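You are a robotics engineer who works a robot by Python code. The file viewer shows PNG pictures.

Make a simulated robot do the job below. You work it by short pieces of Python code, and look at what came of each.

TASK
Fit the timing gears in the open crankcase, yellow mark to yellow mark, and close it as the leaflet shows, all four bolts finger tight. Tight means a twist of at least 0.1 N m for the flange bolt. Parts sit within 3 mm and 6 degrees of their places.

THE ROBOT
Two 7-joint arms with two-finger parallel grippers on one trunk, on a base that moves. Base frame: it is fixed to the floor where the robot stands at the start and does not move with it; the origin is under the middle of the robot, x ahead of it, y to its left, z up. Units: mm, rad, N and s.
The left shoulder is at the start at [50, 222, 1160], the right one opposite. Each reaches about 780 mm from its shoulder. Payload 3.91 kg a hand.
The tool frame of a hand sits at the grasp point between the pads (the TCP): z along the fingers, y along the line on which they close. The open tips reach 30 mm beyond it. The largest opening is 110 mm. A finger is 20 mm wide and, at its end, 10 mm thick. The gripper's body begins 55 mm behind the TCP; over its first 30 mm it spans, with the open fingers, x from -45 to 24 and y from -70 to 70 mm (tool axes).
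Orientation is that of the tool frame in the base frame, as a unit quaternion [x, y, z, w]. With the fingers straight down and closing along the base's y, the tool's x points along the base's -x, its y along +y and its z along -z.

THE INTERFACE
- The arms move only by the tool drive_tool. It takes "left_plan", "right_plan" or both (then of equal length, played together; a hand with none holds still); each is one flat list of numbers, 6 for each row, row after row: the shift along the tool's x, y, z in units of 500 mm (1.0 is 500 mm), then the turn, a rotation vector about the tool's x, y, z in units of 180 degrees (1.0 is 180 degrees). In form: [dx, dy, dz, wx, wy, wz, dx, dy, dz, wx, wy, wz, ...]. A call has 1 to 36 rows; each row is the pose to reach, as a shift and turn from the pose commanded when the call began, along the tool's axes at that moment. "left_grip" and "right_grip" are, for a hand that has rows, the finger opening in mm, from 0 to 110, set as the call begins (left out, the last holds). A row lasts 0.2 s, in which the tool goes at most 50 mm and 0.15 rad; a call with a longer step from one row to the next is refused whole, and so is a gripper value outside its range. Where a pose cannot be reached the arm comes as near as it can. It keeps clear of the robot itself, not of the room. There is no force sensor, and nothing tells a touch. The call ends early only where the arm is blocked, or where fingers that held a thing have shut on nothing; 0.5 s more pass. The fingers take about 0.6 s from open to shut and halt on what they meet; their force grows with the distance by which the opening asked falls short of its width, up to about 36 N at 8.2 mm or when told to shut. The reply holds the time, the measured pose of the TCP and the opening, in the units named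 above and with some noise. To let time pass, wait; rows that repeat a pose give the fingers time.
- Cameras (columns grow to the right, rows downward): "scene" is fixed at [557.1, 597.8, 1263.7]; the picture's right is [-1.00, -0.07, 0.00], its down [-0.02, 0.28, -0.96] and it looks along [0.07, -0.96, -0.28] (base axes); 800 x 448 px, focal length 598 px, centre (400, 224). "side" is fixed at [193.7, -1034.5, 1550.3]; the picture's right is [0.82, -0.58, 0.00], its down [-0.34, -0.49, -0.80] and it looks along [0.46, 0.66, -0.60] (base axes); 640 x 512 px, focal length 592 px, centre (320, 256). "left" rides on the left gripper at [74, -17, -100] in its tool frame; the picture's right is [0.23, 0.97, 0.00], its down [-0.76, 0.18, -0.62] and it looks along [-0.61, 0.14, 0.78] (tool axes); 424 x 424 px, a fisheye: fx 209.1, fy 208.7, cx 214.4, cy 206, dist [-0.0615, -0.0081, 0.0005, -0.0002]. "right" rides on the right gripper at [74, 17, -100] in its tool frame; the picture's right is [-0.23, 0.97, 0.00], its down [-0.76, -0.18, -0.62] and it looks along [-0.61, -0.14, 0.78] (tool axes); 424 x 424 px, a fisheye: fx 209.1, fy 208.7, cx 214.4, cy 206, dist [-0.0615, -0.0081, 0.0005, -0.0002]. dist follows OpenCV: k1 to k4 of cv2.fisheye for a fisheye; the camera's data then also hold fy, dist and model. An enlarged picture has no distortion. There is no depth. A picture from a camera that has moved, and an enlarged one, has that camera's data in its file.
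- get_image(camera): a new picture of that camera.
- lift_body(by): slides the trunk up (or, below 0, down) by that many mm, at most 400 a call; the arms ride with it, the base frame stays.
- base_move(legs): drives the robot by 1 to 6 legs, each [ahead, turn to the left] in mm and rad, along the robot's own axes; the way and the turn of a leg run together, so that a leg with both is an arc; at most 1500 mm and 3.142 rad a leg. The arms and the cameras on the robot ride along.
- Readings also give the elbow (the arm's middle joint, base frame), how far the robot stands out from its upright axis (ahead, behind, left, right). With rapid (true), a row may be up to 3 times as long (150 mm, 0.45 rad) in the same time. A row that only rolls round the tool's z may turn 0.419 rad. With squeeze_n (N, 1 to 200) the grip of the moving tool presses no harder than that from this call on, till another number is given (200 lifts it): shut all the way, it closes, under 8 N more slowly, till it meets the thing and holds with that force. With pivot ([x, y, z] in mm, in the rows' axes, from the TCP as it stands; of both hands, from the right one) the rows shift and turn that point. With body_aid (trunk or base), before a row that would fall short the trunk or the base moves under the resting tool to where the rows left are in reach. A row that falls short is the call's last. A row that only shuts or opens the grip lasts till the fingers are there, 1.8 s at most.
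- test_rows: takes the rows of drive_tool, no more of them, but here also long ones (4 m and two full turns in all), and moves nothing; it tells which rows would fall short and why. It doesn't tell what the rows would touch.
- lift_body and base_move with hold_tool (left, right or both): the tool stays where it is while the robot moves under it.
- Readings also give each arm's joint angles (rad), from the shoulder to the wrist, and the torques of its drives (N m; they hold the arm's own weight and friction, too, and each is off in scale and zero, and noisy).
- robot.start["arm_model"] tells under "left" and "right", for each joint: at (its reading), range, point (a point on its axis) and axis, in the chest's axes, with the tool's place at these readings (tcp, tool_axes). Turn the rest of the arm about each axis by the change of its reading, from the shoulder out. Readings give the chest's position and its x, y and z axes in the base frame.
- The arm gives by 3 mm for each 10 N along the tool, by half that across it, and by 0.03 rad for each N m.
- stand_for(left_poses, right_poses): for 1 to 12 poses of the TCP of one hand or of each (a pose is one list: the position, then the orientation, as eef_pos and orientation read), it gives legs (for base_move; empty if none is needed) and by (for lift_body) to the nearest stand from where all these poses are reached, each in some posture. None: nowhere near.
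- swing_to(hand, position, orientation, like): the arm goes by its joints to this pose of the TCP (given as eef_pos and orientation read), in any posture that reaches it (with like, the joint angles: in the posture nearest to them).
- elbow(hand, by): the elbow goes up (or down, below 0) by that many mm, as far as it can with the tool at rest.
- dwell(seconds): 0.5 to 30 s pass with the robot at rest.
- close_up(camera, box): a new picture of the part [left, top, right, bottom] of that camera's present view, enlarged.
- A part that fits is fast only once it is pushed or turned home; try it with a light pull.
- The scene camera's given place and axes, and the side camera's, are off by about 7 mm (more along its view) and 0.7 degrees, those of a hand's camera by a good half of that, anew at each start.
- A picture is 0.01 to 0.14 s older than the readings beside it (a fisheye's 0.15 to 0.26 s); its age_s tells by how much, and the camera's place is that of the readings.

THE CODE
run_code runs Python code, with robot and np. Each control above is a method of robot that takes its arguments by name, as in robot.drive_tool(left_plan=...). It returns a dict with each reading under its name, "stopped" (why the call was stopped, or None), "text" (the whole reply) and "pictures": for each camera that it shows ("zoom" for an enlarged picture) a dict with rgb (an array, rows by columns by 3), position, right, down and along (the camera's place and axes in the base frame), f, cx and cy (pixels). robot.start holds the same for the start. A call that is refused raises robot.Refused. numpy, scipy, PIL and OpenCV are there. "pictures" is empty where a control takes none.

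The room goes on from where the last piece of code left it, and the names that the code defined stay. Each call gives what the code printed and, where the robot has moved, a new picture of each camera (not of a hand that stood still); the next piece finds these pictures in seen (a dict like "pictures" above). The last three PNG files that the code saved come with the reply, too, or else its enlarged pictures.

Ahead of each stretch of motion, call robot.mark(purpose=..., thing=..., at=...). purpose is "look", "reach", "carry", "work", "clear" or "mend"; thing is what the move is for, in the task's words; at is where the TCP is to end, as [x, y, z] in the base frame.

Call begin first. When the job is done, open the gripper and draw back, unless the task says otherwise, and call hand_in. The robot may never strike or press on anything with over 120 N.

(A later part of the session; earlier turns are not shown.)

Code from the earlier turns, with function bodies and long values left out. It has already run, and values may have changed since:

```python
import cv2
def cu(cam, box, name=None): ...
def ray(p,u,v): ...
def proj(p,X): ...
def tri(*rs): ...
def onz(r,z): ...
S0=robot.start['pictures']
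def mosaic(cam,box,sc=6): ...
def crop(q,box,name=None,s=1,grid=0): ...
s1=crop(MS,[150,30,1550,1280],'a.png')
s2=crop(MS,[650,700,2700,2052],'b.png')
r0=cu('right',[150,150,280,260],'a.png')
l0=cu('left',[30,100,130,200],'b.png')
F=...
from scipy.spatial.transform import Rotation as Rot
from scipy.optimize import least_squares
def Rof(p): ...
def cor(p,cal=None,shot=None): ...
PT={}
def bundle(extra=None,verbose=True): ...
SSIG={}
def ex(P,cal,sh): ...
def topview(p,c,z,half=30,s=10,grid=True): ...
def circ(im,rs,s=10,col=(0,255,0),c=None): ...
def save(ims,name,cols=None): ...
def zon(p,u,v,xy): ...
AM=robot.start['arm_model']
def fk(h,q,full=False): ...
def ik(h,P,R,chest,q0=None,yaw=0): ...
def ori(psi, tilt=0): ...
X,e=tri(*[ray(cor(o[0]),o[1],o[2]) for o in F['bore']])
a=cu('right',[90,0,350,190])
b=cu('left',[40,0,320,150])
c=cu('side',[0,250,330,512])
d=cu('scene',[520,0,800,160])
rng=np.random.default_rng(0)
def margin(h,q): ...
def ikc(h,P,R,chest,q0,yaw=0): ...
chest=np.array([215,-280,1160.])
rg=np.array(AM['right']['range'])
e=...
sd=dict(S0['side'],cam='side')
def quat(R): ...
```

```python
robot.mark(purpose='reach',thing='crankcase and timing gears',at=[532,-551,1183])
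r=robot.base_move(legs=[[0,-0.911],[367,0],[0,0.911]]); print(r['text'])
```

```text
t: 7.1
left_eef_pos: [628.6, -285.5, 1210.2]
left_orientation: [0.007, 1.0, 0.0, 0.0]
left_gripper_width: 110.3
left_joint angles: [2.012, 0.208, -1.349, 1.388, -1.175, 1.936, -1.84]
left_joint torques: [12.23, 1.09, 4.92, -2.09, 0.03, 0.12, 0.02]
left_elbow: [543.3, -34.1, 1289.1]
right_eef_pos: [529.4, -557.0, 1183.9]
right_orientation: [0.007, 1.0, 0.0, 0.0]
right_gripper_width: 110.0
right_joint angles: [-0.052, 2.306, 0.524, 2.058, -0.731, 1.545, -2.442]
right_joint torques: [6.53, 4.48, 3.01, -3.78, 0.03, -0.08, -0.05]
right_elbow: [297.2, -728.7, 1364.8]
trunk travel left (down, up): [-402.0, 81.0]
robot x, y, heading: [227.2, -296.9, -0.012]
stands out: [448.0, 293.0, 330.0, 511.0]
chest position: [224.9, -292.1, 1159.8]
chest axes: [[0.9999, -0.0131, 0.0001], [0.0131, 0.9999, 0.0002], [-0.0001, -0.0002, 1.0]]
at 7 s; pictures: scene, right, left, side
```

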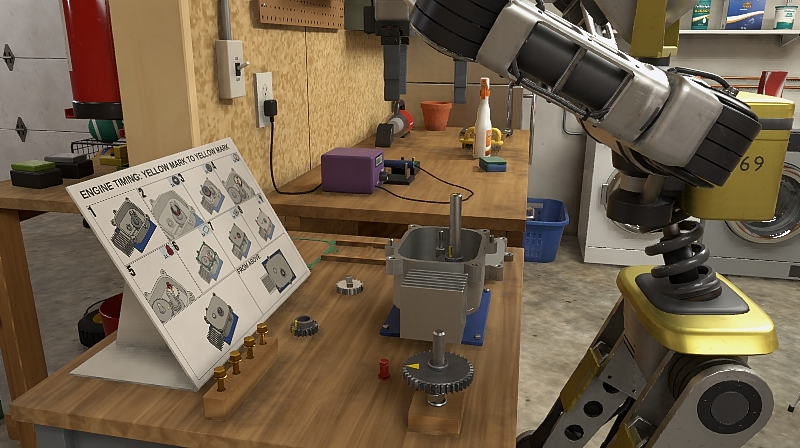

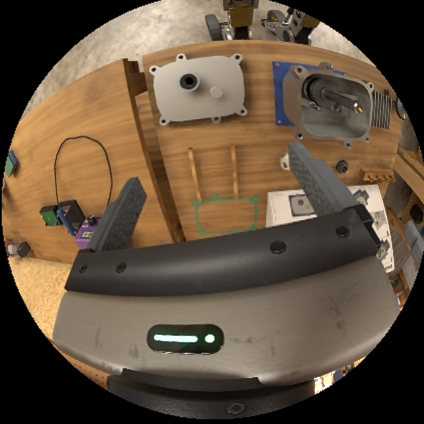

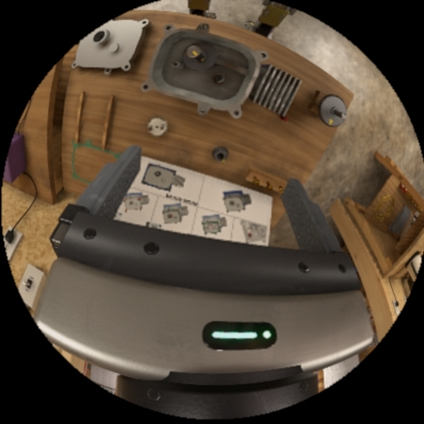

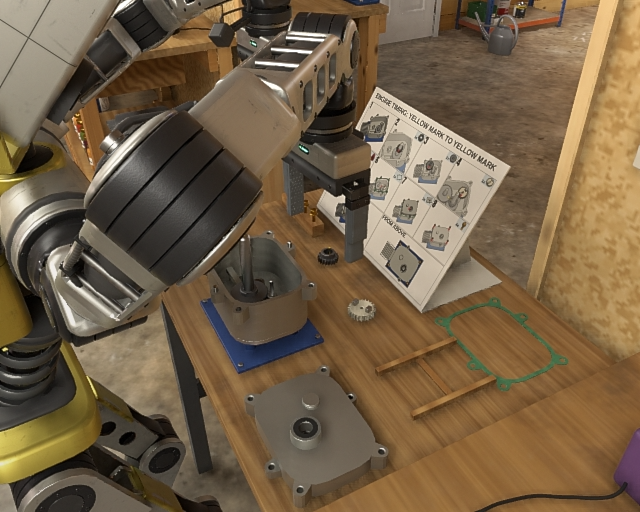

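```python
LAST=r
def fproj(p,X):
    q=cor(p); d=np.array(X,float)-q['position']; x,y,z=d@q['right'],d@q['down'],d@q['along']
    if p.get('model')!='fisheye': return np.stack([p['cx']+p['f']*x/z,p['cy']+p['f']*y/z],-1)
    rr=np.hypot(x,y); th=np.arctan2(rr,z); k=p['dist']; td=th*(1+k[0]*th**2+k[1]*th**4+k[2]*th**6+k[3]*th**8)
    return np.stack([p['cx']+p['f']*td*x/rr,p['cy']+p['fy']*td*y/rr],-1)
CUR={}
def snap(cam,shot=None):
    g=robot.get_image(camera=cam); p=g['pictures'][cam]; p['cam']=cam
    if shot: p['shot']=shot
    CUR[cam]=p; return p
def look(cam,X,half=30):
    p=CUR[cam]; X=np.array(X,float)
    uv=fproj(p,X+np.array([[a*half,b*half,0] for a in(-1,1) for b in(-1,1)]+[[0,0,half*.7],[0,0,-half*.7]]))
    c=(uv.min(0)+uv.max(0))/2; H,W=p['rgb'].shape[:2]
    k=max((uv.max(0)-uv.min(0))[0]/W,(uv.max(0)-uv.min(0))[1]/H,1/6.5); k=min(k,1)
    x0=np.clip(c[0]-k*W/2,0,W-k*W); y0=np.clip(c[1]-k*H/2,0,H-k*H)
    z=cu(cam,[float(x0),float(y0),float(x0+k*W),float(y0+k*H)]); z['cam']=cam
    if 'shot' in p: z['shot']=p['shot']
    for kk in ('position','right','down','along'): z[kk]=p[kk]
    return z
g=robot.get_image(camera='left'); print(g['text'],g.keys(), g['pictures']['left']['position'], seen['left']['position'])
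snap('left','l_1'); snap('right','r_1')
V={}
def sheet(cam,ks,half=12,s=12,name='a.png',cols=5,rs=(4,)):
    ims=[]
    for k in ks:
        z=look(cam,PT[k],half); V[cam,k]=(z,PT[k].copy(),half,s,cor(z))
        im=circ(topview(z,PT[k],PT[k][2],half,s),rs,s); cv2.putText(im,k,(4,18),0,.6,(255,255,255),1); ims.append(im)
    save(ims,name,cols)
PT['bore']=X
sheet('left',['crank','hA','hB','hC','hD','d1','d2','pin','cg','wg','camtop','b1','b4','cA','cD','gd1','bore','red','camtip','cd1'])
sheet('right',['crank','hA','hB','hC','hD','d1','d2','pin','cg','pbD','cA','cD','gd1','cd1','b4'],name='b.png')
```

```text
taken dict_keys(['stopped', 'text', 'taken', 'pictures']) [ 554.5 -301.3 1310.1] [ 554.5 -301.3 1310.1]
at 7 s; pictures: a.png, b.png
```

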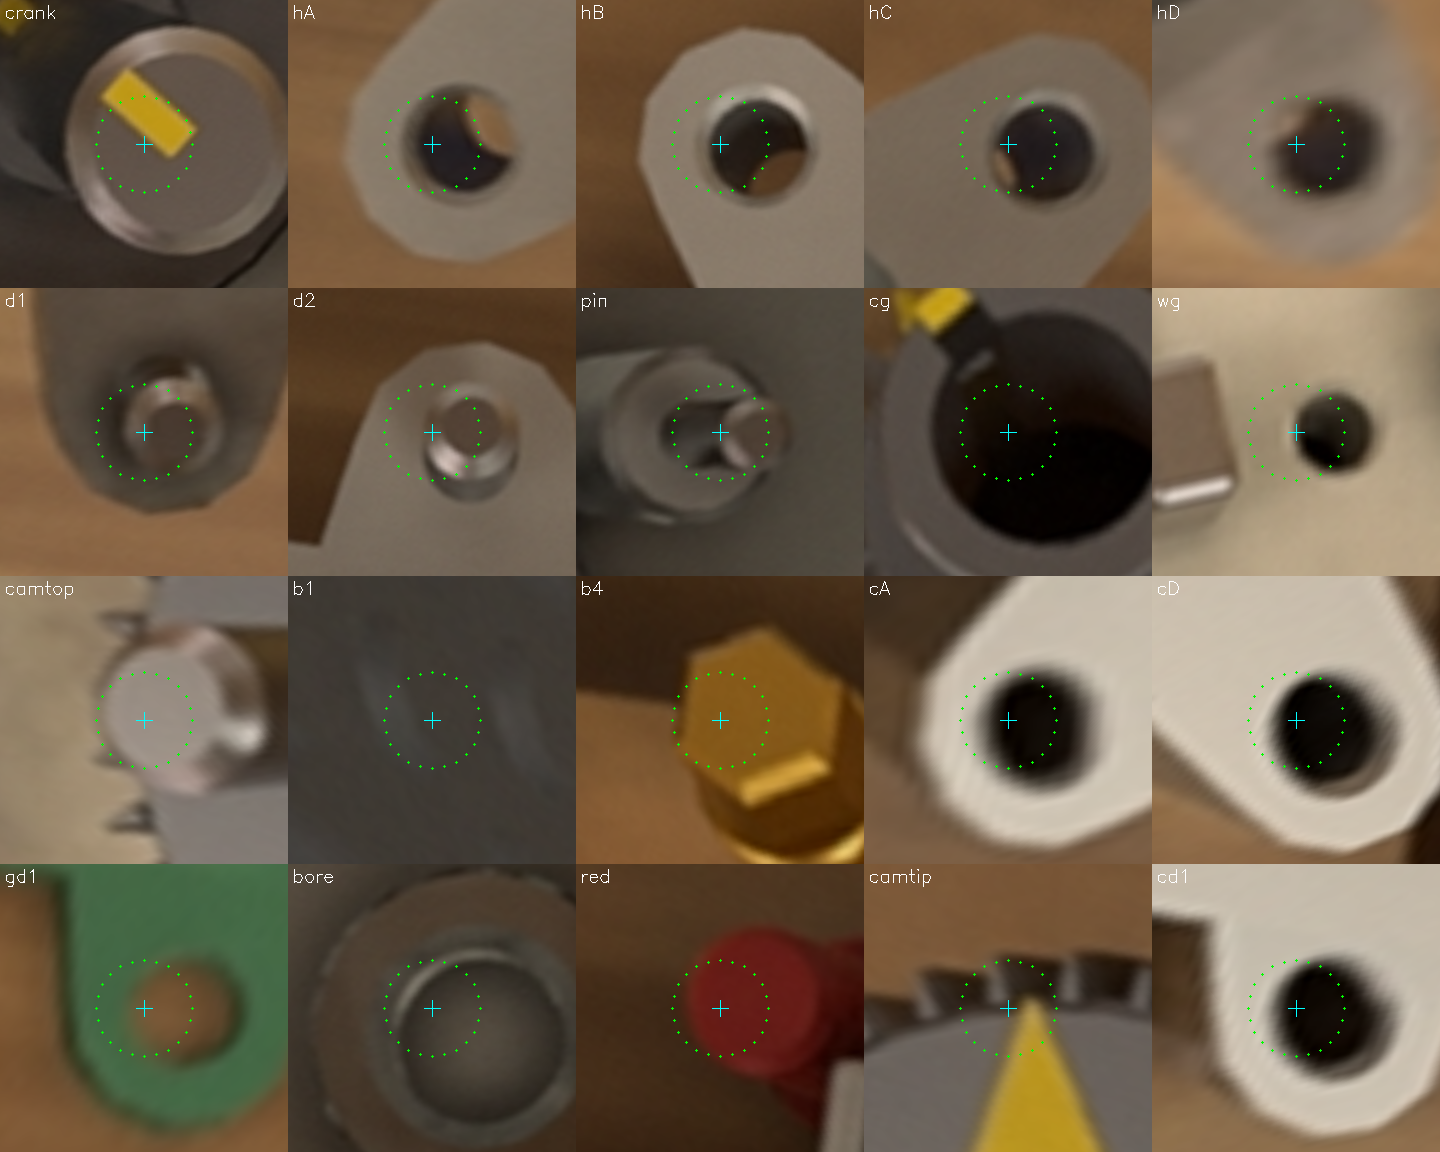

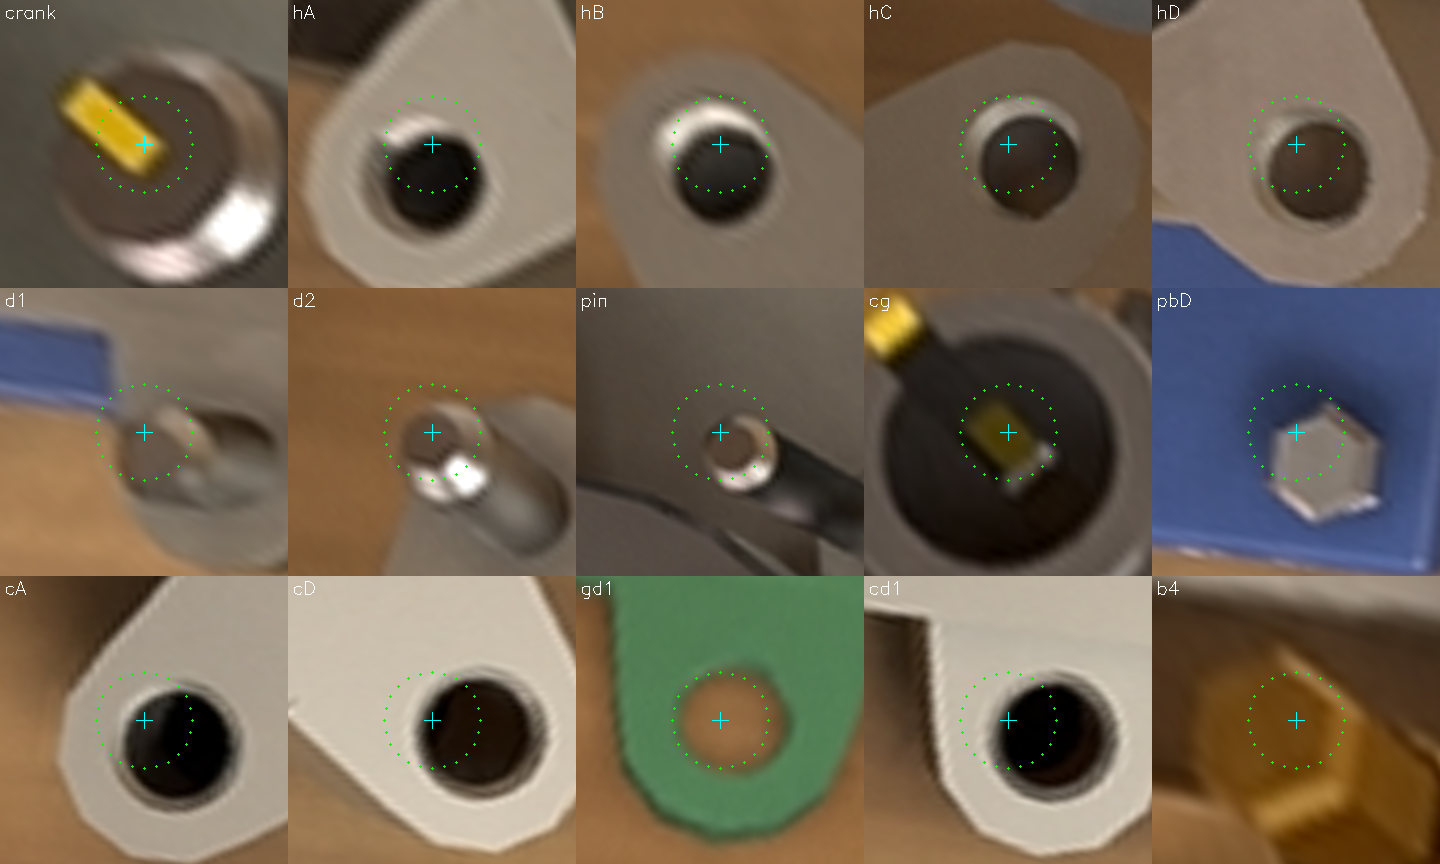

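```python
def addobs(cam,d,sig=0.25):
    for k,uv in d.items():
        z,P,half,s,q=V[cam,k]; n=int(2*half*s); u,v=uv[0]%n,uv[1]%n
        X=np.array([P[0]+half-v/s,P[1]+half-u/s,P[2]]); p=proj(q,X)
        dd=X-q['position']; sc=q['f']/(dd@q['along'])*np.linalg.norm(dd)/(dd@q['along'])
        F.setdefault(k,[]).append((z,p[0],p[1],(uv[2] if len(uv)>2 else sig)*sc))
addobs('left',dict(crank=(183,143),hA=(459,146),hB=(756,148),hC=(1048,149),hD=(1329,147),d1=(171,435),d2=(470,426),pin=(757,435),cg=(1050,428),wg=(1334,431),camtop=(163,709),b4=(763,710),cA=(1043,726),cD=(1335,735),gd1=(183,1011),bore=(474,1028),red=(750,995),camtip=(1031,996),cd1=(1334,1020)))
addobs('right',dict(crank=(150,156),hA=(424,179),hB=(718,165),hC=(1023,158),hD=(1312,165),d1=(155,450),d2=(430,440),pin=(728,447),cg=(999,450),pbD=(1317,461),cA=(179,745),cD=(484,732),gd1=(737,719),cd1=(1055,736),b4=(1274,727,.5)))
F['bore']=F['bore'][:2]+F['bore'][3:]
s=bundle(ex)
zl=look('left',PT['cg'],28); zw=look('left',PT['wg'],30); zc=look('left',PT['camtip']-[37,0,0],45); zk=look('left',[531,-335,935],20)
save([circ(topview(zl,PT['cg'],PT['cg'][2]),[9.9,14.5]),circ(topview(zl,PT['cg'],PT['cg'][2]-11),[14.5,22]),circ(topview(zw,PT['wg'],PT['wg'][2]-1),[26]),circ(topview(zk,PT['crank'],937.5,15,20),[9.5],20),circ(topview(V['left','crank'][0],PT['crank'],PT['crank'][2],15,20),[9.5],20),circ(topview(look('left',PT['bore'],20),PT['bore'],PT['bore'][2],15,20),[7.5],20)],'a.png',3)
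save([circ(topview(zc,PT['camtop'],PT['camtip'][2]-1,45),[42])],'b.png')
```

```text
scene [ 1.1  8.8 -5.4] [-0.57 -0.12 -0.48]
side [-3.4  3.3 -8.9] [ 0.29 -0.05  0.39]
left [-0.9  1.4 -1.8] [ 0.08 -0.19 -0.18]
right [ 0.4  1.2 -0.5] [-0.2  -0.31  0.28]
l_0 [-0.3 -0.  -0.2] [ 0.03 -0.09  0.03]
l_1 [0.2 0.1 0.2] [-0.02  0.06 -0.06]
r_0 [-0.   0.2 -0.2] [ 0.   -0.01 -0.01]
r_1 [ 0.1 -0.1  0.2] [-0.03 -0.03  0.06]
crank [ 531.8 -336.4 1024.4] [1.4, 1.7, 0.9, 0.3, 0.1]
hA [ 502.7 -229.7  944. ] [0.6, 0.8, 0.7, 1.3, 0.3, 0.3]
hB [ 627.5 -247.3  944. ] [1.0, 1.3, 1.3, 0.3]
hC [ 604.  -417.6  944. ] [0.3, 1.7, 0.5, 0.3, 0.7]
hD [ 479.4 -400.4  944. ] [0.7, 0.4, 0.2, 0.5, 0.1, 0.3]
d1 [ 471.  -340.8  954.8] [0.4, 0.7, 2.2, 1.3, 0.7, 0.8]
d2 [ 635.2 -306.5  954.9] [0.4, 0.6, 0.5, 0.2]
pin [ 554.7 -374.8  949. ] [0.7, 0.4, 0.5, 0.4, 0.6]
camtop [553.7 -24.9 937. ] [0.5, 0.2, 0.5, 0.3]
b1 [817.9 -20.8 877.1] [0.6, 0.4]
b2 [812.6 -60.8 877.1] [0.3, 0.3]
b3 [ 807.1 -100.5  877.1] [0.6, 0.5]
b4 [ 801.7 -140.7  877.1] [0.9, 0.6, 0.3, 0.6]
cg [ 766.2 -241.4  839.8] [0.4, 0.4, 0.4, 0.2]
pbA [ 494.6 -223.6  831.8] [0.3, 0.2, 1.2, 0.8]
pbD [ 469.8 -404.6  831.8] [0.3, 0.3, 1.2, 0.6, 0.2]
camtip [591.6 -23.3 890.7] [0.2, 0.5, 0.2]
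gd1 [ 787.5 -623.3  819.5] [0.2, 1.2, 1.5, 0.5, 0.5]
cA [ 441.4 -489.   846.7] [0.8, 1.0, 0.3, 0.2, 0.4]
cd1 [ 409.7 -600.1  832.5] [0.5, 0.4, 0.1, 0.1, 0.4]
cD [ 417.7 -659.7  846.7] [0.5, 0.3, 0.3, 0.3]
red [ 626.9 -114.8  844.6] [0.7, 1.6, 0.5]
wg [ 720.5 -410.7  830. ] [0.4, 0.7, 0.2]
bore [ 572.7 -290.5  881.6] [0.0, 1.8, 0.1]
at 7 s; pictures: a.png, b.png
```

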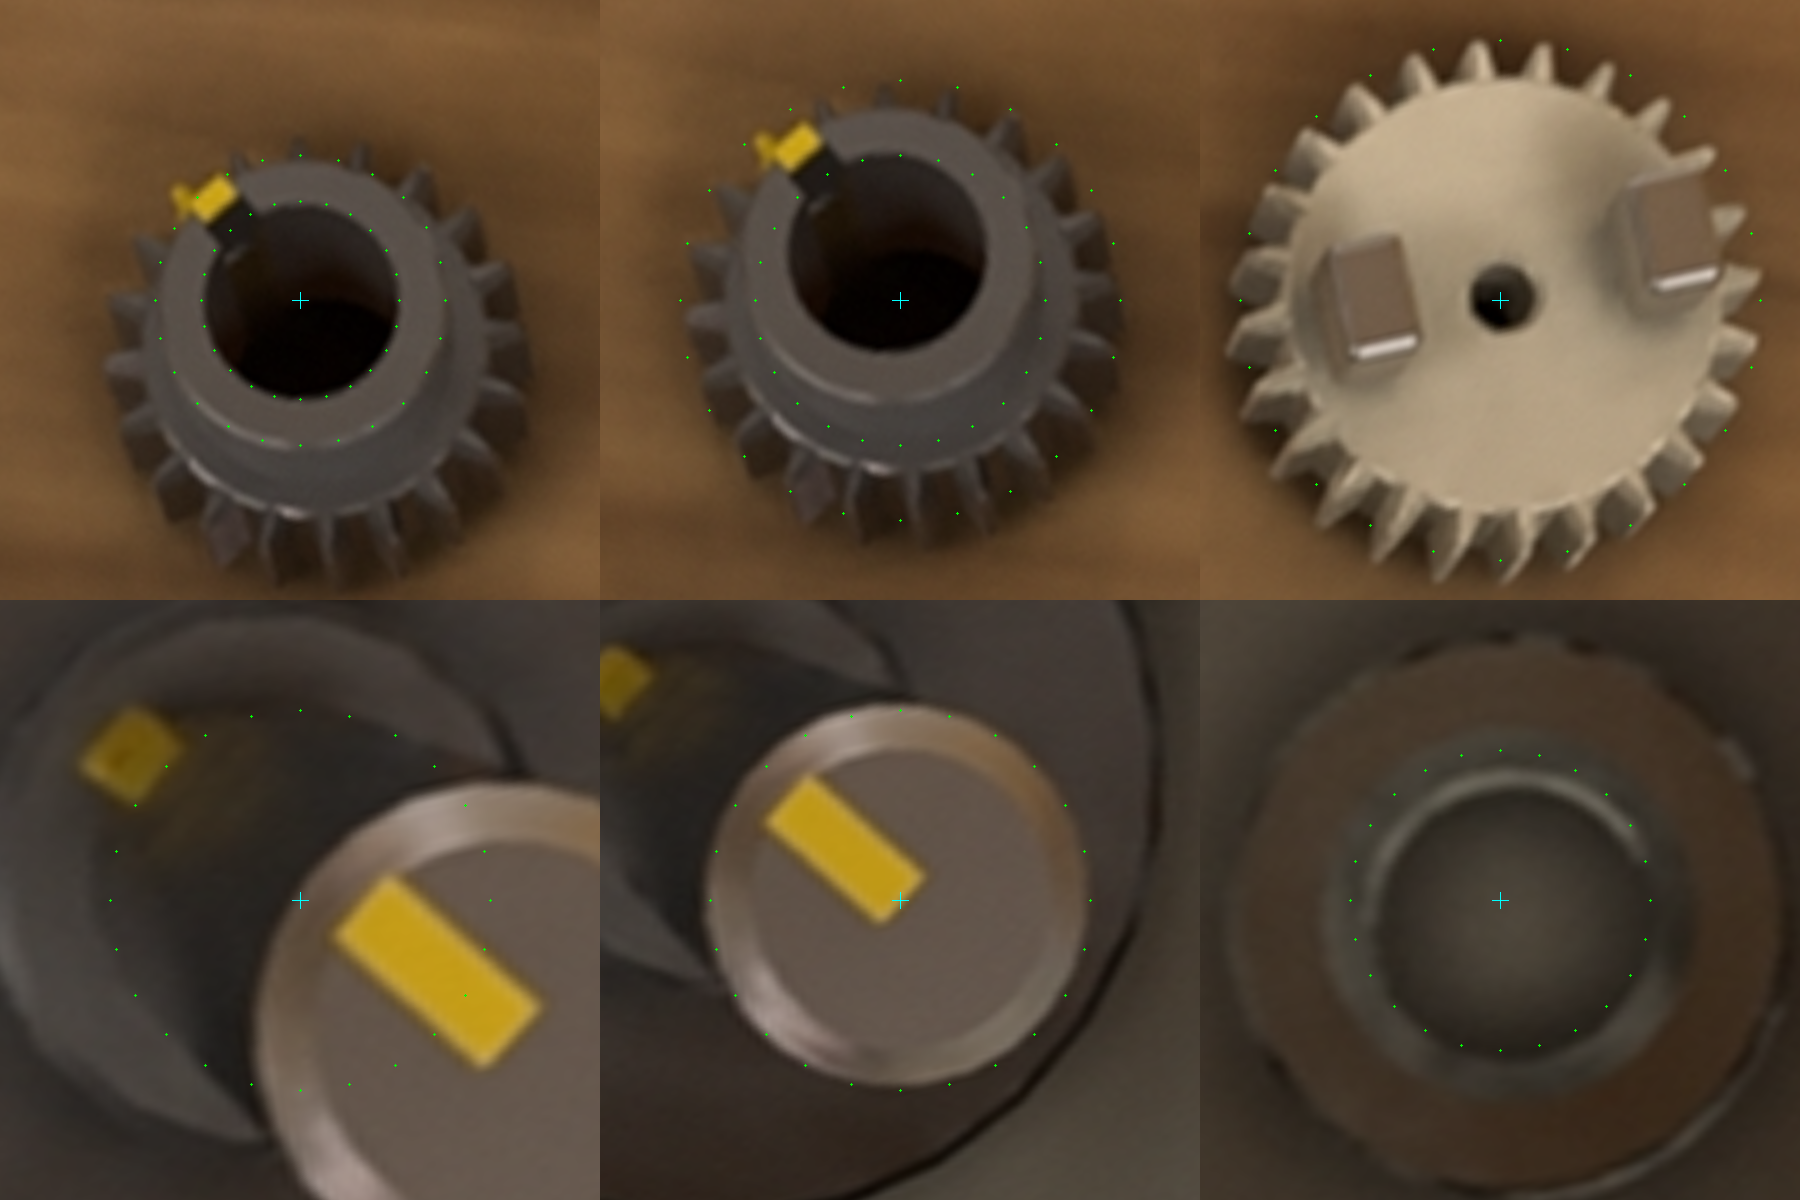

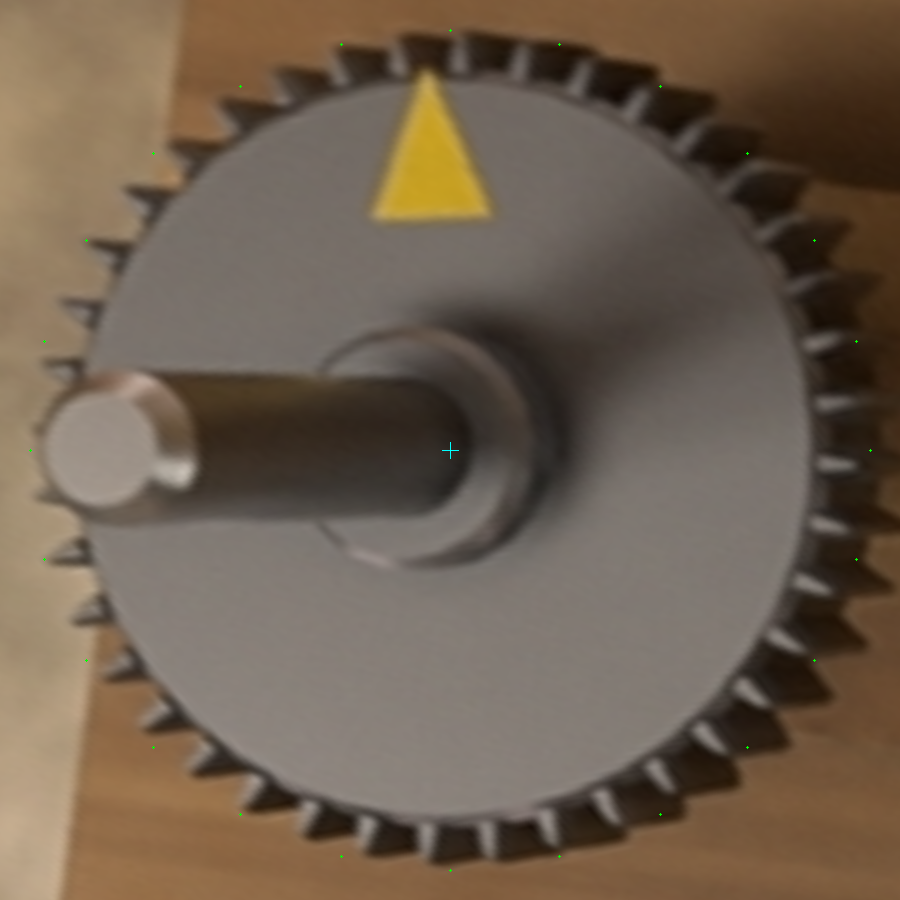

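```python
from scipy.spatial.transform import Slerp
from scipy.ndimage import uniform_filter1d
def meas(h,r=None):
    r=r or LAST; return np.array(r[h+'_eef_pos'],float),Rot.from_quat(r[h+'_orientation']).as_matrix()
CMD={h:meas(h) for h in('left','right')}
def path(h,wps,v=40,w=0.13,start=None,blend=0.6,n=None,ramp=2.0):
    W=[start or CMD[h]]
    for x in wps:
        W.append((np.array(x[0],float),x[1]) if isinstance(x,tuple) else (np.array(x,float),W[-1][1]))
    P=np.array([x[0] for x in W]); Q=Rot.from_matrix([x[1] for x in W])
    L=np.maximum(np.maximum(np.linalg.norm(np.diff(P,axis=0),axis=1)/v,(Q[:-1].inv()*Q[1:]).magnitude()/w),1e-3)
    S=np.r_[0,np.cumsum(L)]; ds=0.01; pad=blend*2
    s=np.arange(-pad,S[-1]+pad+ds,ds); sc=np.clip(s,0,S[-1])
    p=np.stack([np.interp(sc,S,P[:,i]) for i in range(3)],1); q=Slerp(S,Q)(sc).as_quat()
    for i in range(1,len(q)):
        if q[i]@q[i-1]<0: q[i]*=-1
    if len(W)>2 and blend>0:
        k=int(2*blend/ds)|1; ps=uniform_filter1d(p,k,axis=0,mode='nearest'); qs=uniform_filter1d(q,k,axis=0,mode='nearest'); p,q=ps,qs
    q/=np.linalg.norm(q,axis=1)[:,None]; Rq=Rot.from_quat(q)
    A=np.r_[0,np.cumsum(np.maximum(np.linalg.norm(np.diff(p,axis=0),axis=1)/v,(Rq[:-1].inv()*Rq[1:]).magnitude()/w)+1e-9)]
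    N=n or int(np.ceil(A[-1]+min(ramp,max(1,A[-1]))))
    tt=np.linspace(0,N,N*50+1); vel=np.clip(np.minimum(tt,N-tt)/min(ramp,N/2),0,1); u=np.cumsum(vel); u=u/u[-1]*A[-1]
    out=[]
    for i in range(1,N+1):
        a=u[i*50]; qq=np.array([np.interp(a,A,q[:,j]) for j in range(4)])
        out.append((np.array([np.interp(a,A,p[:,j]) for j in range(3)]),Rot.from_quat(qq).as_matrix()))
    out[-1]=W[-1]
    return out
def rows(h,ps):
    P0,R0=CMD[h]; out=[]
    for P,R in ps: out+=list(R0.T@(P-P0)/500)+list(Rot.from_matrix(R0.T@R).as_rotvec()/np.pi)
    return [float(x) for x in out]
LOG=[]
def report(hs):
    for h in hs:
        P,R=meas(h); print(h,'at',P,'err',(P-CMD[h][0]).round(1),'rot',np.degrees(Rot.from_matrix(R@CMD[h][1].T).as_rotvec()).round(2),'grip',LAST[h+'_gripper_width'],'\n   q',LAST[h+'_joint angles'],'tau',LAST[h+'_joint torques'])
    print('   t',LAST['t'],'chest',LAST['chest position'],'stopped',LAST['stopped'])
def go(left=None,right=None,lg=None,rg=None,quiet=False,**kw):
    global LAST
    pl={h:list(p) for h,p in(('left',left),('right',right)) if p}; N=max(len(p) for p in pl.values())
    for h in pl: pl[h]+=[pl[h][-1]]*(N-len(pl[h]))
    for i in range(0,N,36):
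        a=dict(kw)
        for h in pl: a[h+'_plan']=rows(h,pl[h][i:i+36])
        if lg is not None: a['left_grip']=lg
        if rg is not None: a['right_grip']=rg
        LAST=robot.drive_tool(**a)
        for h in pl: CMD[h]=pl[h][min(i+35,N-1)]
        LOG.append(({k:v for k,v in LAST.items() if k!='pictures'},dict(CMD)))
        if LAST['stopped']:
            print(LAST['text']); raise RuntimeError('stopped: '+str(LAST['stopped']))
    if not quiet: report(pl)
    return LAST
def test(left=None,right=None):
    a={h+'_plan':rows(h,p) for h,p in(('left',left),('right',right)) if p}
    print(robot.test_rows(**a)['text'])
CH=np.array([225.,-292,1159.5]); YAW=-0.013
def wfk(h,q):
    Rz=Rot.from_euler('z',YAW).as_matrix(); P,R,pts=fk(h,q,True); return Rz@P+CH,Rz@R,[Rz@p+CH for p in pts]
sd=dict(S0['side'],cam='side'); sn=dict(S0['scene'],cam='scene')
for a_,b_ in [((377,86),(66,187)),((511,166),(231,137)),((423,312),(311,275)),((317,207),(197,391))]: print('leaflet',tri(ray(cor(sd),*a_),ray(cor(sn),*b_)))
q0=np.array(LAST['right_joint angles'])
for P in ([690,-330,1080],[670,-400,1120]):
    q1,e=ikc('right',P,ori(40,26),CH,[1.5,.3,-1.5,1.5,-1.7,1.3,1.],YAW); print(q1,e)
    for t in np.linspace(0,1,11):
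        P_,R_,pts=wfk('right',q0+(q1-q0)*t); print(round(t,1),P_.round(),R_[:,2].round(2),pts[3].round(),pts[5].round())
```

```text
leaflet (array([1015.729,  -78.74 , 1085.43 ]), [0.7, 0.7])
leaflet (array([ 956.384, -499.184, 1085.664]), [1.3, 1.3])
leaflet (array([ 809.421, -478.027,  819.998]), [2.6, 2.6])
leaflet (array([866.792, -58.457, 819.897]), [0.0, 0.0])
[ 1.847  0.539 -1.597  1.832 -1.571  1.245  0.622] 0.0034835558979183397
0.0 [ 529. -557. 1183.] [-0. -0. -1.] [ 297. -729. 1365.] [ 529. -557. 1373.]
0.1 [ 539. -605. 1182.] [ 0.12  0.13 -0.98] [ 265. -764. 1323.] [ 517. -630. 1369.]
0.2 [ 550. -637. 1166.] [ 0.21  0.26 -0.94] [ 251. -790. 1273.] [ 510. -686. 1345.]
0.3 [ 568. -649. 1141.] [ 0.27  0.37 -0.89] [ 257. -807. 1220.] [ 517. -719. 1310.]
0.4 [ 593. -636. 1115.] [ 0.29  0.47 -0.83] [ 281. -813. 1173.] [ 538. -726. 1273.]
0.5 [ 623. -602. 1095.] [ 0.28  0.54 -0.79] [ 321. -808. 1139.] [ 569. -705. 1245.]
0.6 [ 651. -549. 1084.] [ 0.25  0.58 -0.77] [ 371. -794. 1122.] [ 603. -660. 1231.]
0.7 [ 671. -487. 1081.] [ 0.22  0.58 -0.78] [ 423. -770. 1125.] [ 629. -597. 1230.]
0.8 [ 682. -424. 1081.] [ 0.21  0.53 -0.82] [ 470. -738. 1146.] [ 642. -525. 1238.]
0.9 [ 686. -370. 1081.] [ 0.24  0.42 -0.87] [ 506. -698. 1184.] [ 640. -450. 1247.]
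1.0 [ 690. -330. 1080.] [ 0.34  0.28 -0.9 ] [ 526. -654. 1231.] [ 626. -383. 1251.]
[ 1.951  0.767 -1.576  1.94  -1.434  1.309  0.5  ] 0.004532062323904014
0.0 [ 529. -557. 1183.] [-0. -0. -1.] [ 297. -729. 1365.] [ 529. -557. 1373.]
0.1 [ 534. -602. 1184.] [ 0.11  0.11 -0.99] [ 263. -760. 1329.] [ 513. -623. 1372.]
0.2 [ 540. -633. 1174.] [ 0.2   0.23 -0.95] [ 245. -784. 1284.] [ 502. -675. 1355.]
0.3 [ 552. -646. 1155.] [ 0.26  0.33 -0.91] [ 244. -802. 1237.] [ 502. -709. 1327.]
0.4 [ 571. -639. 1136.] [ 0.29  0.43 -0.85] [ 262. -811. 1194.] [ 516. -720. 1298.]
0.5 [ 596. -614. 1120.] [ 0.29  0.5  -0.81] [ 295. -812. 1162.] [ 540. -709. 1275.]
0.6 [ 620. -574. 1112.] [ 0.28  0.55 -0.79] [ 337. -806. 1145.] [ 568. -678. 1263.]
0.7 [ 641. -526. 1111.] [ 0.25  0.55 -0.8 ] [ 383. -791. 1146.] [ 593. -630. 1263.]
0.8 [ 654. -476. 1114.] [ 0.24  0.51 -0.83] [ 427. -770. 1164.] [ 608. -572. 1271.]
0.9 [ 663. -432. 1117.] [ 0.27  0.42 -0.87] [ 461. -742. 1198.] [ 612. -511. 1282.]
1.0 [ 670. -400. 1120.] [ 0.34  0.28 -0.9 ] [ 482. -710. 1244.] [ 606. -453. 1291.]
at 7 s; pictures: none, as the robot has not moved
```

```python
robot.mark(purpose='reach',thing='camshaft timing gear',at=[565,-10,1200])
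go(left=path('left',[([565,-10,1200],ori(-67))],w=0.145),lg=50)
q1,e=ikc('right',[690,-330,1080],ori(40,26),CH,[1.5,.3,-1.5,1.5,-1.7,1.3,1.],YAW)
robot.mark(purpose='reach',thing='crank timing gear',at=[690,-330,1080])
LAST=robot.swing_to(hand='right',position=[690,-330,1080],orientation=quat(ori(40,26)),like=q1.tolist())
CMD['right']=(np.array([690,-330,1080.]),ori(40,26)); report(['right','left'])
```

```text
left at [ 566.5   -9.6 1199.2] err [ 1.5  0.4 -0.8] rot [-0.06 -0.1   0.  ] grip 50.0 
   q [2.463, 1.098, -1.836, 1.906, -1.004, 1.934, -0.295] tau [7.4, -5.6, 4.57, -3.02, -0.01, 0.08, 0.0]
   t 10.6 chest [226.8, -293.8, 1158.9] stopped None
Traceback (most recent call last):
  File "code15", line 6, in <module>
    LAST=robot.swing_to(hand='right',position=[690,-330,1080],orientation=quat(ori(40,26)),like=q1.tolist())
Refused: it found no way there; nothing moved
at 11 s; pictures: scene, left, side
```

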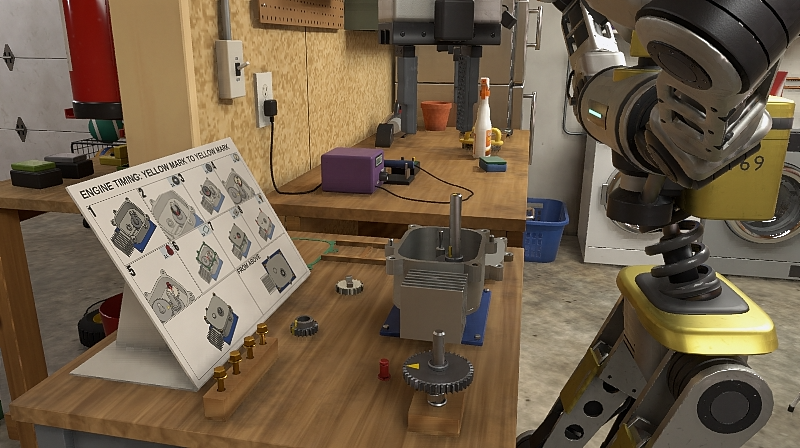

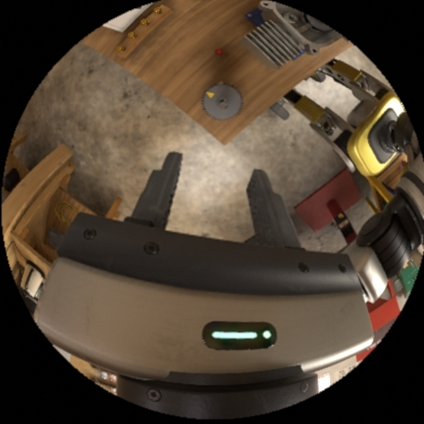

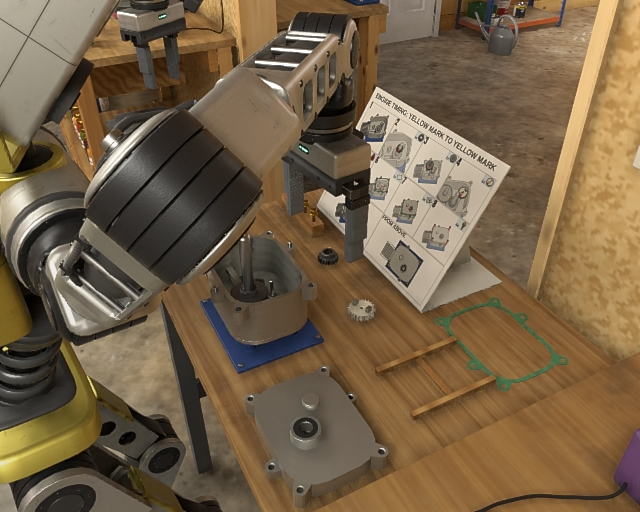

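```python
done=False
for P,R in [([690,-400,1100],ori(40,26)),([670,-460,1120],ori(40,26)),([670,-460,1120],ori(40,10)),([650,-520,1130],ori(50,0)),([620,-560,1130],ori(90,0))]:
    q1,e=ikc('right',P,R,CH,[1.5,.3,-1.5,1.5,-1.7,1.3,1.],YAW)
    try:
        robot.mark(purpose='reach',thing='crank timing gear',at=P)
        LAST=robot.swing_to(hand='right',position=P,orientation=quat(R),like=q1.tolist())
        CMD['right']=(np.array(P,float),R); report(['right']); break
    except robot.Refused as ex_: print(P,q1,ex_)
```

```text
right at [ 689.3 -399.7 1099.9] err [-0.7  0.3 -0.1] rot [ 0.06 -0.04 -0.15] grip 110.0 
   q [1.852, 0.745, -1.545, 1.894, -1.508, 1.302, 0.476] tau [12.34, -0.03, 5.43, -1.0, -0.26, -0.56, -0.05]
   t 14.8 chest [226.8, -293.7, 1159.1] stopped None
at 15 s; pictures: scene, right, side
```

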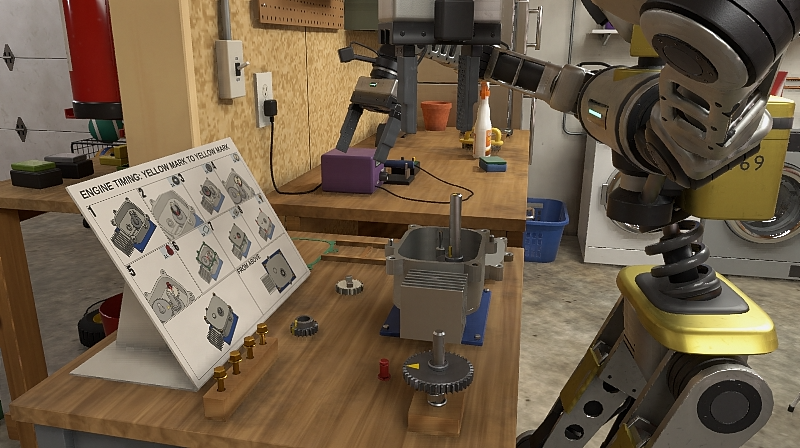

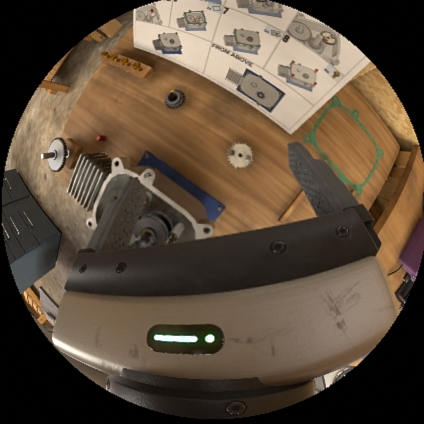

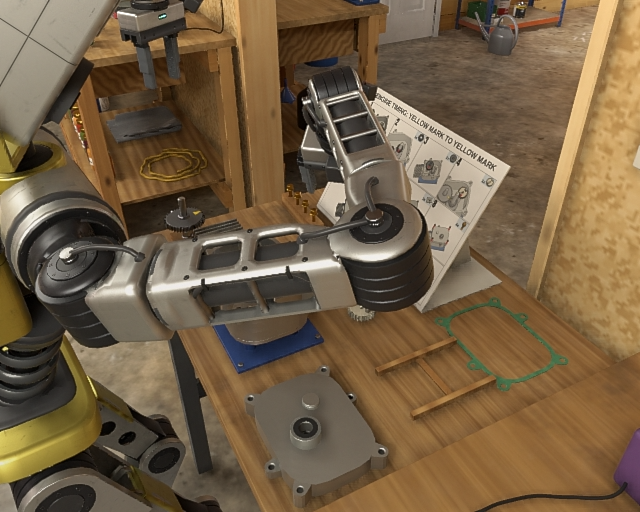

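```python
snap('left','l_2'); snap('right','r_2')
for k,uv in dict(gA=(1210,206),gB=(1539,82),gC=(1944,441),gD=(1591,597),gd2=(1706,179)).items():
    F[k]=[(s2,)+uv]; PT[k]=onz(ray(cor(s2),*uv),819.5)
sheet('left',['hA','hB','camtop','b1','b2','b3','b4','red','camtip','pbA'])
sheet('right',['hA','hB','hC','d2','cg','wg','camtop','red','b1','b4','gA','gB','gC','gD','gd2'],name='b.png')
```

```text
at 15 s; pictures: a.png, b.png
```

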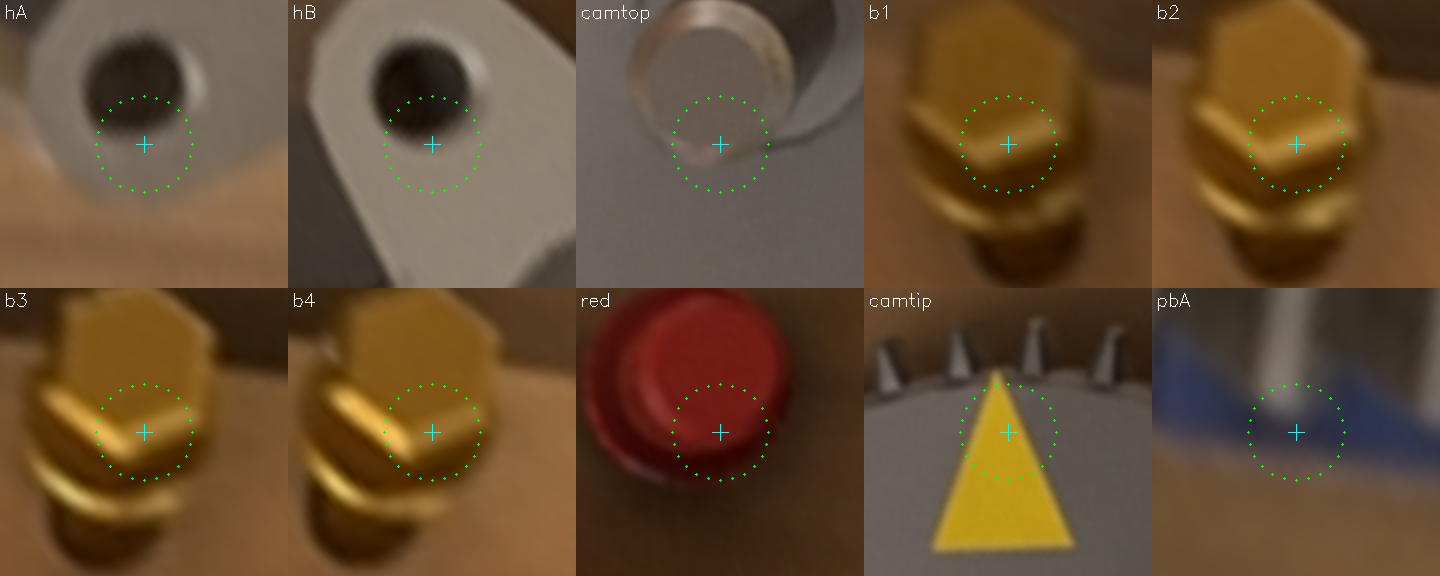

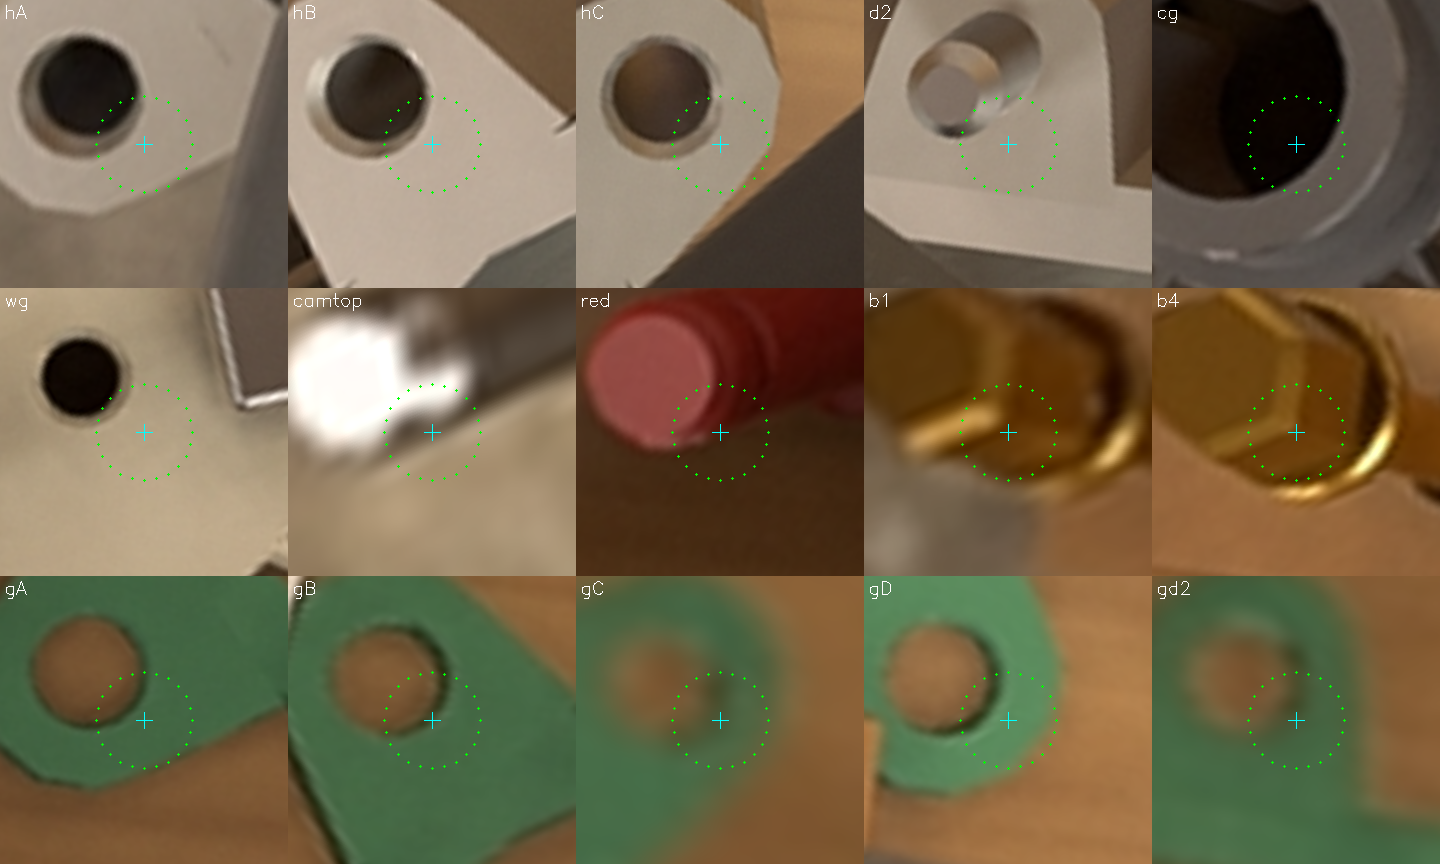

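```python
addobs('left',dict(hA=(143,84),hB=(428,86),camtop=(710,85),b1=(993,68,.4),b2=(1283,70,.4),b3=(135,362,.4),b4=(421,362,.4),red=(717,356),camtip=(996,368)))
addobs('right',dict(hA=(81,96),hB=(369,96),hC=(663,97),d2=(944,95),cg=(1230,81,.4),wg=(81,377),camtop=(345,380,.5),red=(651,375),b4=(1216,366,.5),gA=(88,672),gB=(390,681),gC=(665,689,.6),gD=(942,679),gd2=(1247,680,.5)))
for k in('l_0','r_0'): SSIG[k]=np.array([3,3,1,.002,.002,.004])
def ex(P,cal,sh):
    r=[]
    for g in (['hA','hB','hC','hD'],['d1','d2'],['b1','b2','b3','b4'],['pbA','pbD'],['cA','cD'],['gA','gB','gC','gD','gd1','gd2']):
        z=np.array([P[k][2] for k in g]); r+=list((z-z.mean())/0.1)
    return r
s=bundle(ex)
for a_,b_ in [('hA','hB'),('hD','hC'),('hA','hD'),('hB','hC'),('gA','gB'),('gD','gC'),('gA','gD'),('gB','gC'),('b1','b4'),('d1','d2'),('gd1','gd2')]: 
    d=PT[b_]-PT[a_]; print(a_,b_,np.linalg.norm(d).round(2),np.degrees(np.arctan2(d[1],d[0])).round(2))
```

```text
scene [-0.3  9.  -7.6] [-0.58 -0.19 -0.46]
side [-1.3  2.5 -7. ] [ 0.33 -0.1   0.36]
left [ 0.3  2.8 -0.4] [ 0.01 -0.12 -0.19]
right [1.8 2.6 0.4] [-0.3  -0.19  0.21]
l_0 [-1.3  0.1 -0.6] [ 0.05 -0.07  0.02]
l_1 [-0.   0.3  0. ] [-0.02  0.02 -0.1 ]
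l_2 [ 0.1 -0.2  0.2] [-0.02  0.02  0.06]
r_0 [-0.6 -0.1 -0.5] [ 0.05 -0.   -0.02]
r_1 [ 0.2 -0.2  0.5] [ 0.01 -0.09  0.11]
r_2 [-0.1  0.3 -0.3] [-0.11  0.06 -0.06]
crank [ 534.2 -335.1 1024.4] [1.5, 1.6, 1.1, 0.1, 0.1]
hA [ 505.  -228.5  943.9] [0.6, 0.7, 0.4, 1.3, 0.5, 0.4, 0.3, 0.3]
hB [ 629.8 -245.7  943.9] [1.4, 1.8, 1.0, 0.3, 0.6, 0.3]
hC [ 606.4 -416.2  943.9] [0.3, 1.9, 0.4, 0.2, 0.8, 0.4]
hD [ 481.8 -399.1  943.9] [0.8, 0.3, 0.1, 0.5, 0.1, 0.2]
d1 [ 473.4 -339.5  954.7] [0.5, 0.6, 2.1, 1.2, 0.8, 0.8]
d2 [ 637.7 -304.9  954.8] [0.3, 0.8, 0.7, 0.1, 0.9]
pin [ 557.2 -373.4  948.9] [0.8, 0.5, 0.3, 0.4, 0.6]
camtop [555.8 -23.3 936.9] [0.2, 0.1, 1.2, 0.2, 0.5, 0.2]
b1 [820.4 -18.8 877.1] [0.4, 0.4, 0.2]
b2 [815.  -58.8 877.1] [0.4, 0.4, 0.1]
b3 [809.5 -98.6 877.1] [0.7, 0.7, 0.2]
b4 [ 804.2 -138.7  877.1] [1.0, 0.5, 0.5, 0.6, 0.5, 0.8]
cg [ 768.8 -239.6  839.7] [0.2, 0.3, 0.5, 0.3, 0.7]
pbA [ 496.9 -222.   831.6] [0.1, 0.2, 1.2, 0.6]
pbD [ 472.3 -403.2  831.6] [0.2, 0.1, 1.4, 0.6, 0.1]
camtip [593.8 -21.5 890.6] [0.3, 0.6, 0.2, 0.3]
gd1 [ 790.3 -621.7  819.5] [0.6, 0.9, 1.3, 0.6, 0.5]
cA [ 444.  -487.7  846.4] [0.9, 0.9, 0.2, 0.3, 0.4]
cd1 [ 412.4 -598.8  832.1] [0.7, 0.3, 0.2, 0.1, 0.4]
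cD [ 420.5 -658.5  846.4] [0.4, 0.3, 0.2, 0.3]
red [ 629.4 -113.4  844.3] [1.3, 1.6, 0.8, 1.2, 0.4]
wg [ 723.3 -409.   829.8] [0.4, 0.9, 0.1, 0.5]
bore [ 575.1 -289.   881.7] [0.1, 1.7, 0.1]
gA [ 824.  -511.1  819.5] [0.2, 0.1]
gB [ 948.6 -530.5  819.6] [1.8, 0.4]
gC [ 922.1 -701.   819.5] [0.4, 0.3]
gD [ 797.5 -681.5  819.5] [0.6, 0.3]
gd2 [ 955.4 -590.6  819.5] [0.4, 0.2]
hA hB 125.96 -7.87
hD hC 125.82 -7.8
hA hD 172.25 -97.74
hB hC 172.09 -97.78
gA gB 126.09 -8.88
gD gC 126.14 -8.87
gA gD 172.5 -98.86
gB gC 172.48 -98.84
b1 b4 120.92 -97.67
d1 d2 167.89 11.92
gd1 gd2 167.97 10.68
at 15 s; pictures: none, as the robot has not moved
```

```python
Rg=ori(40,26); G=np.array([PT['cg'][0],PT['cg'][1],834.]); Pg=G-Rg@[-2,0,30]
robot.mark(purpose='reach',thing='crank timing gear',at=Pg.tolist())
go(right=path('right',[(Pg+[-5,-10,110],Rg),(Pg+[0,0,25],Rg)]),rg=44)
def fingers(P,R,w,L=40):
    ls=[]
    for sg in(-1,1):
        ls.append([P+R@[x,sg*w/2,z] for x,z in[(-10,30-L),(-10,30),(10,30),(10,30-L)]])
    return ls
def ring(c,r,R=np.eye(3)): return [np.array(c)+R@[r*np.cos(a),r*np.sin(a),0] for a in np.linspace(0,2*np.pi,37)]
def over(z,ls,s=2,col=(0,255,0)):
    q=cor(z); im=cv2.resize(z['rgb'],None,fx=s,fy=s,interpolation=cv2.INTER_CUBIC)
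    for l in ls:
        uv=(proj(q,np.array(l))*s-0.5)*16
        cv2.polylines(im,[uv.astype(np.int32)],False,col,1,cv2.LINE_AA,4)
    return im
snap('right','r_3'); snap('scene'); snap('side')
P,R=meas('right'); ls=fingers(P,R,LAST['right_gripper_width'])+[ring(PT['cg'],9.9),ring(PT['cg']-[0,0,10],14.5)]
z1=look('right',P+R@[0,0,30],32); z2=look('scene',P+R@[0,0,30],30)
save([over(z1,ls)],'a.png'); save([over(z2,ls)],'b.png')
```

```text
right at [ 760.8 -248.3  887.2] err [ 0.7 -1.4  0.4] rot [ 0.03 -0.05 -0.05] grip 44.1 
   q [1.484, 0.169, -1.778, 1.332, -1.85, 0.939, 0.574] tau [15.84, -0.82, 5.17, 0.2, -0.3, -0.43, -0.01]
   t 17.2 chest [226.0, -292.7, 1155.2] stopped None
at 17 s; pictures: scene, right, side, a.png, b.png
```

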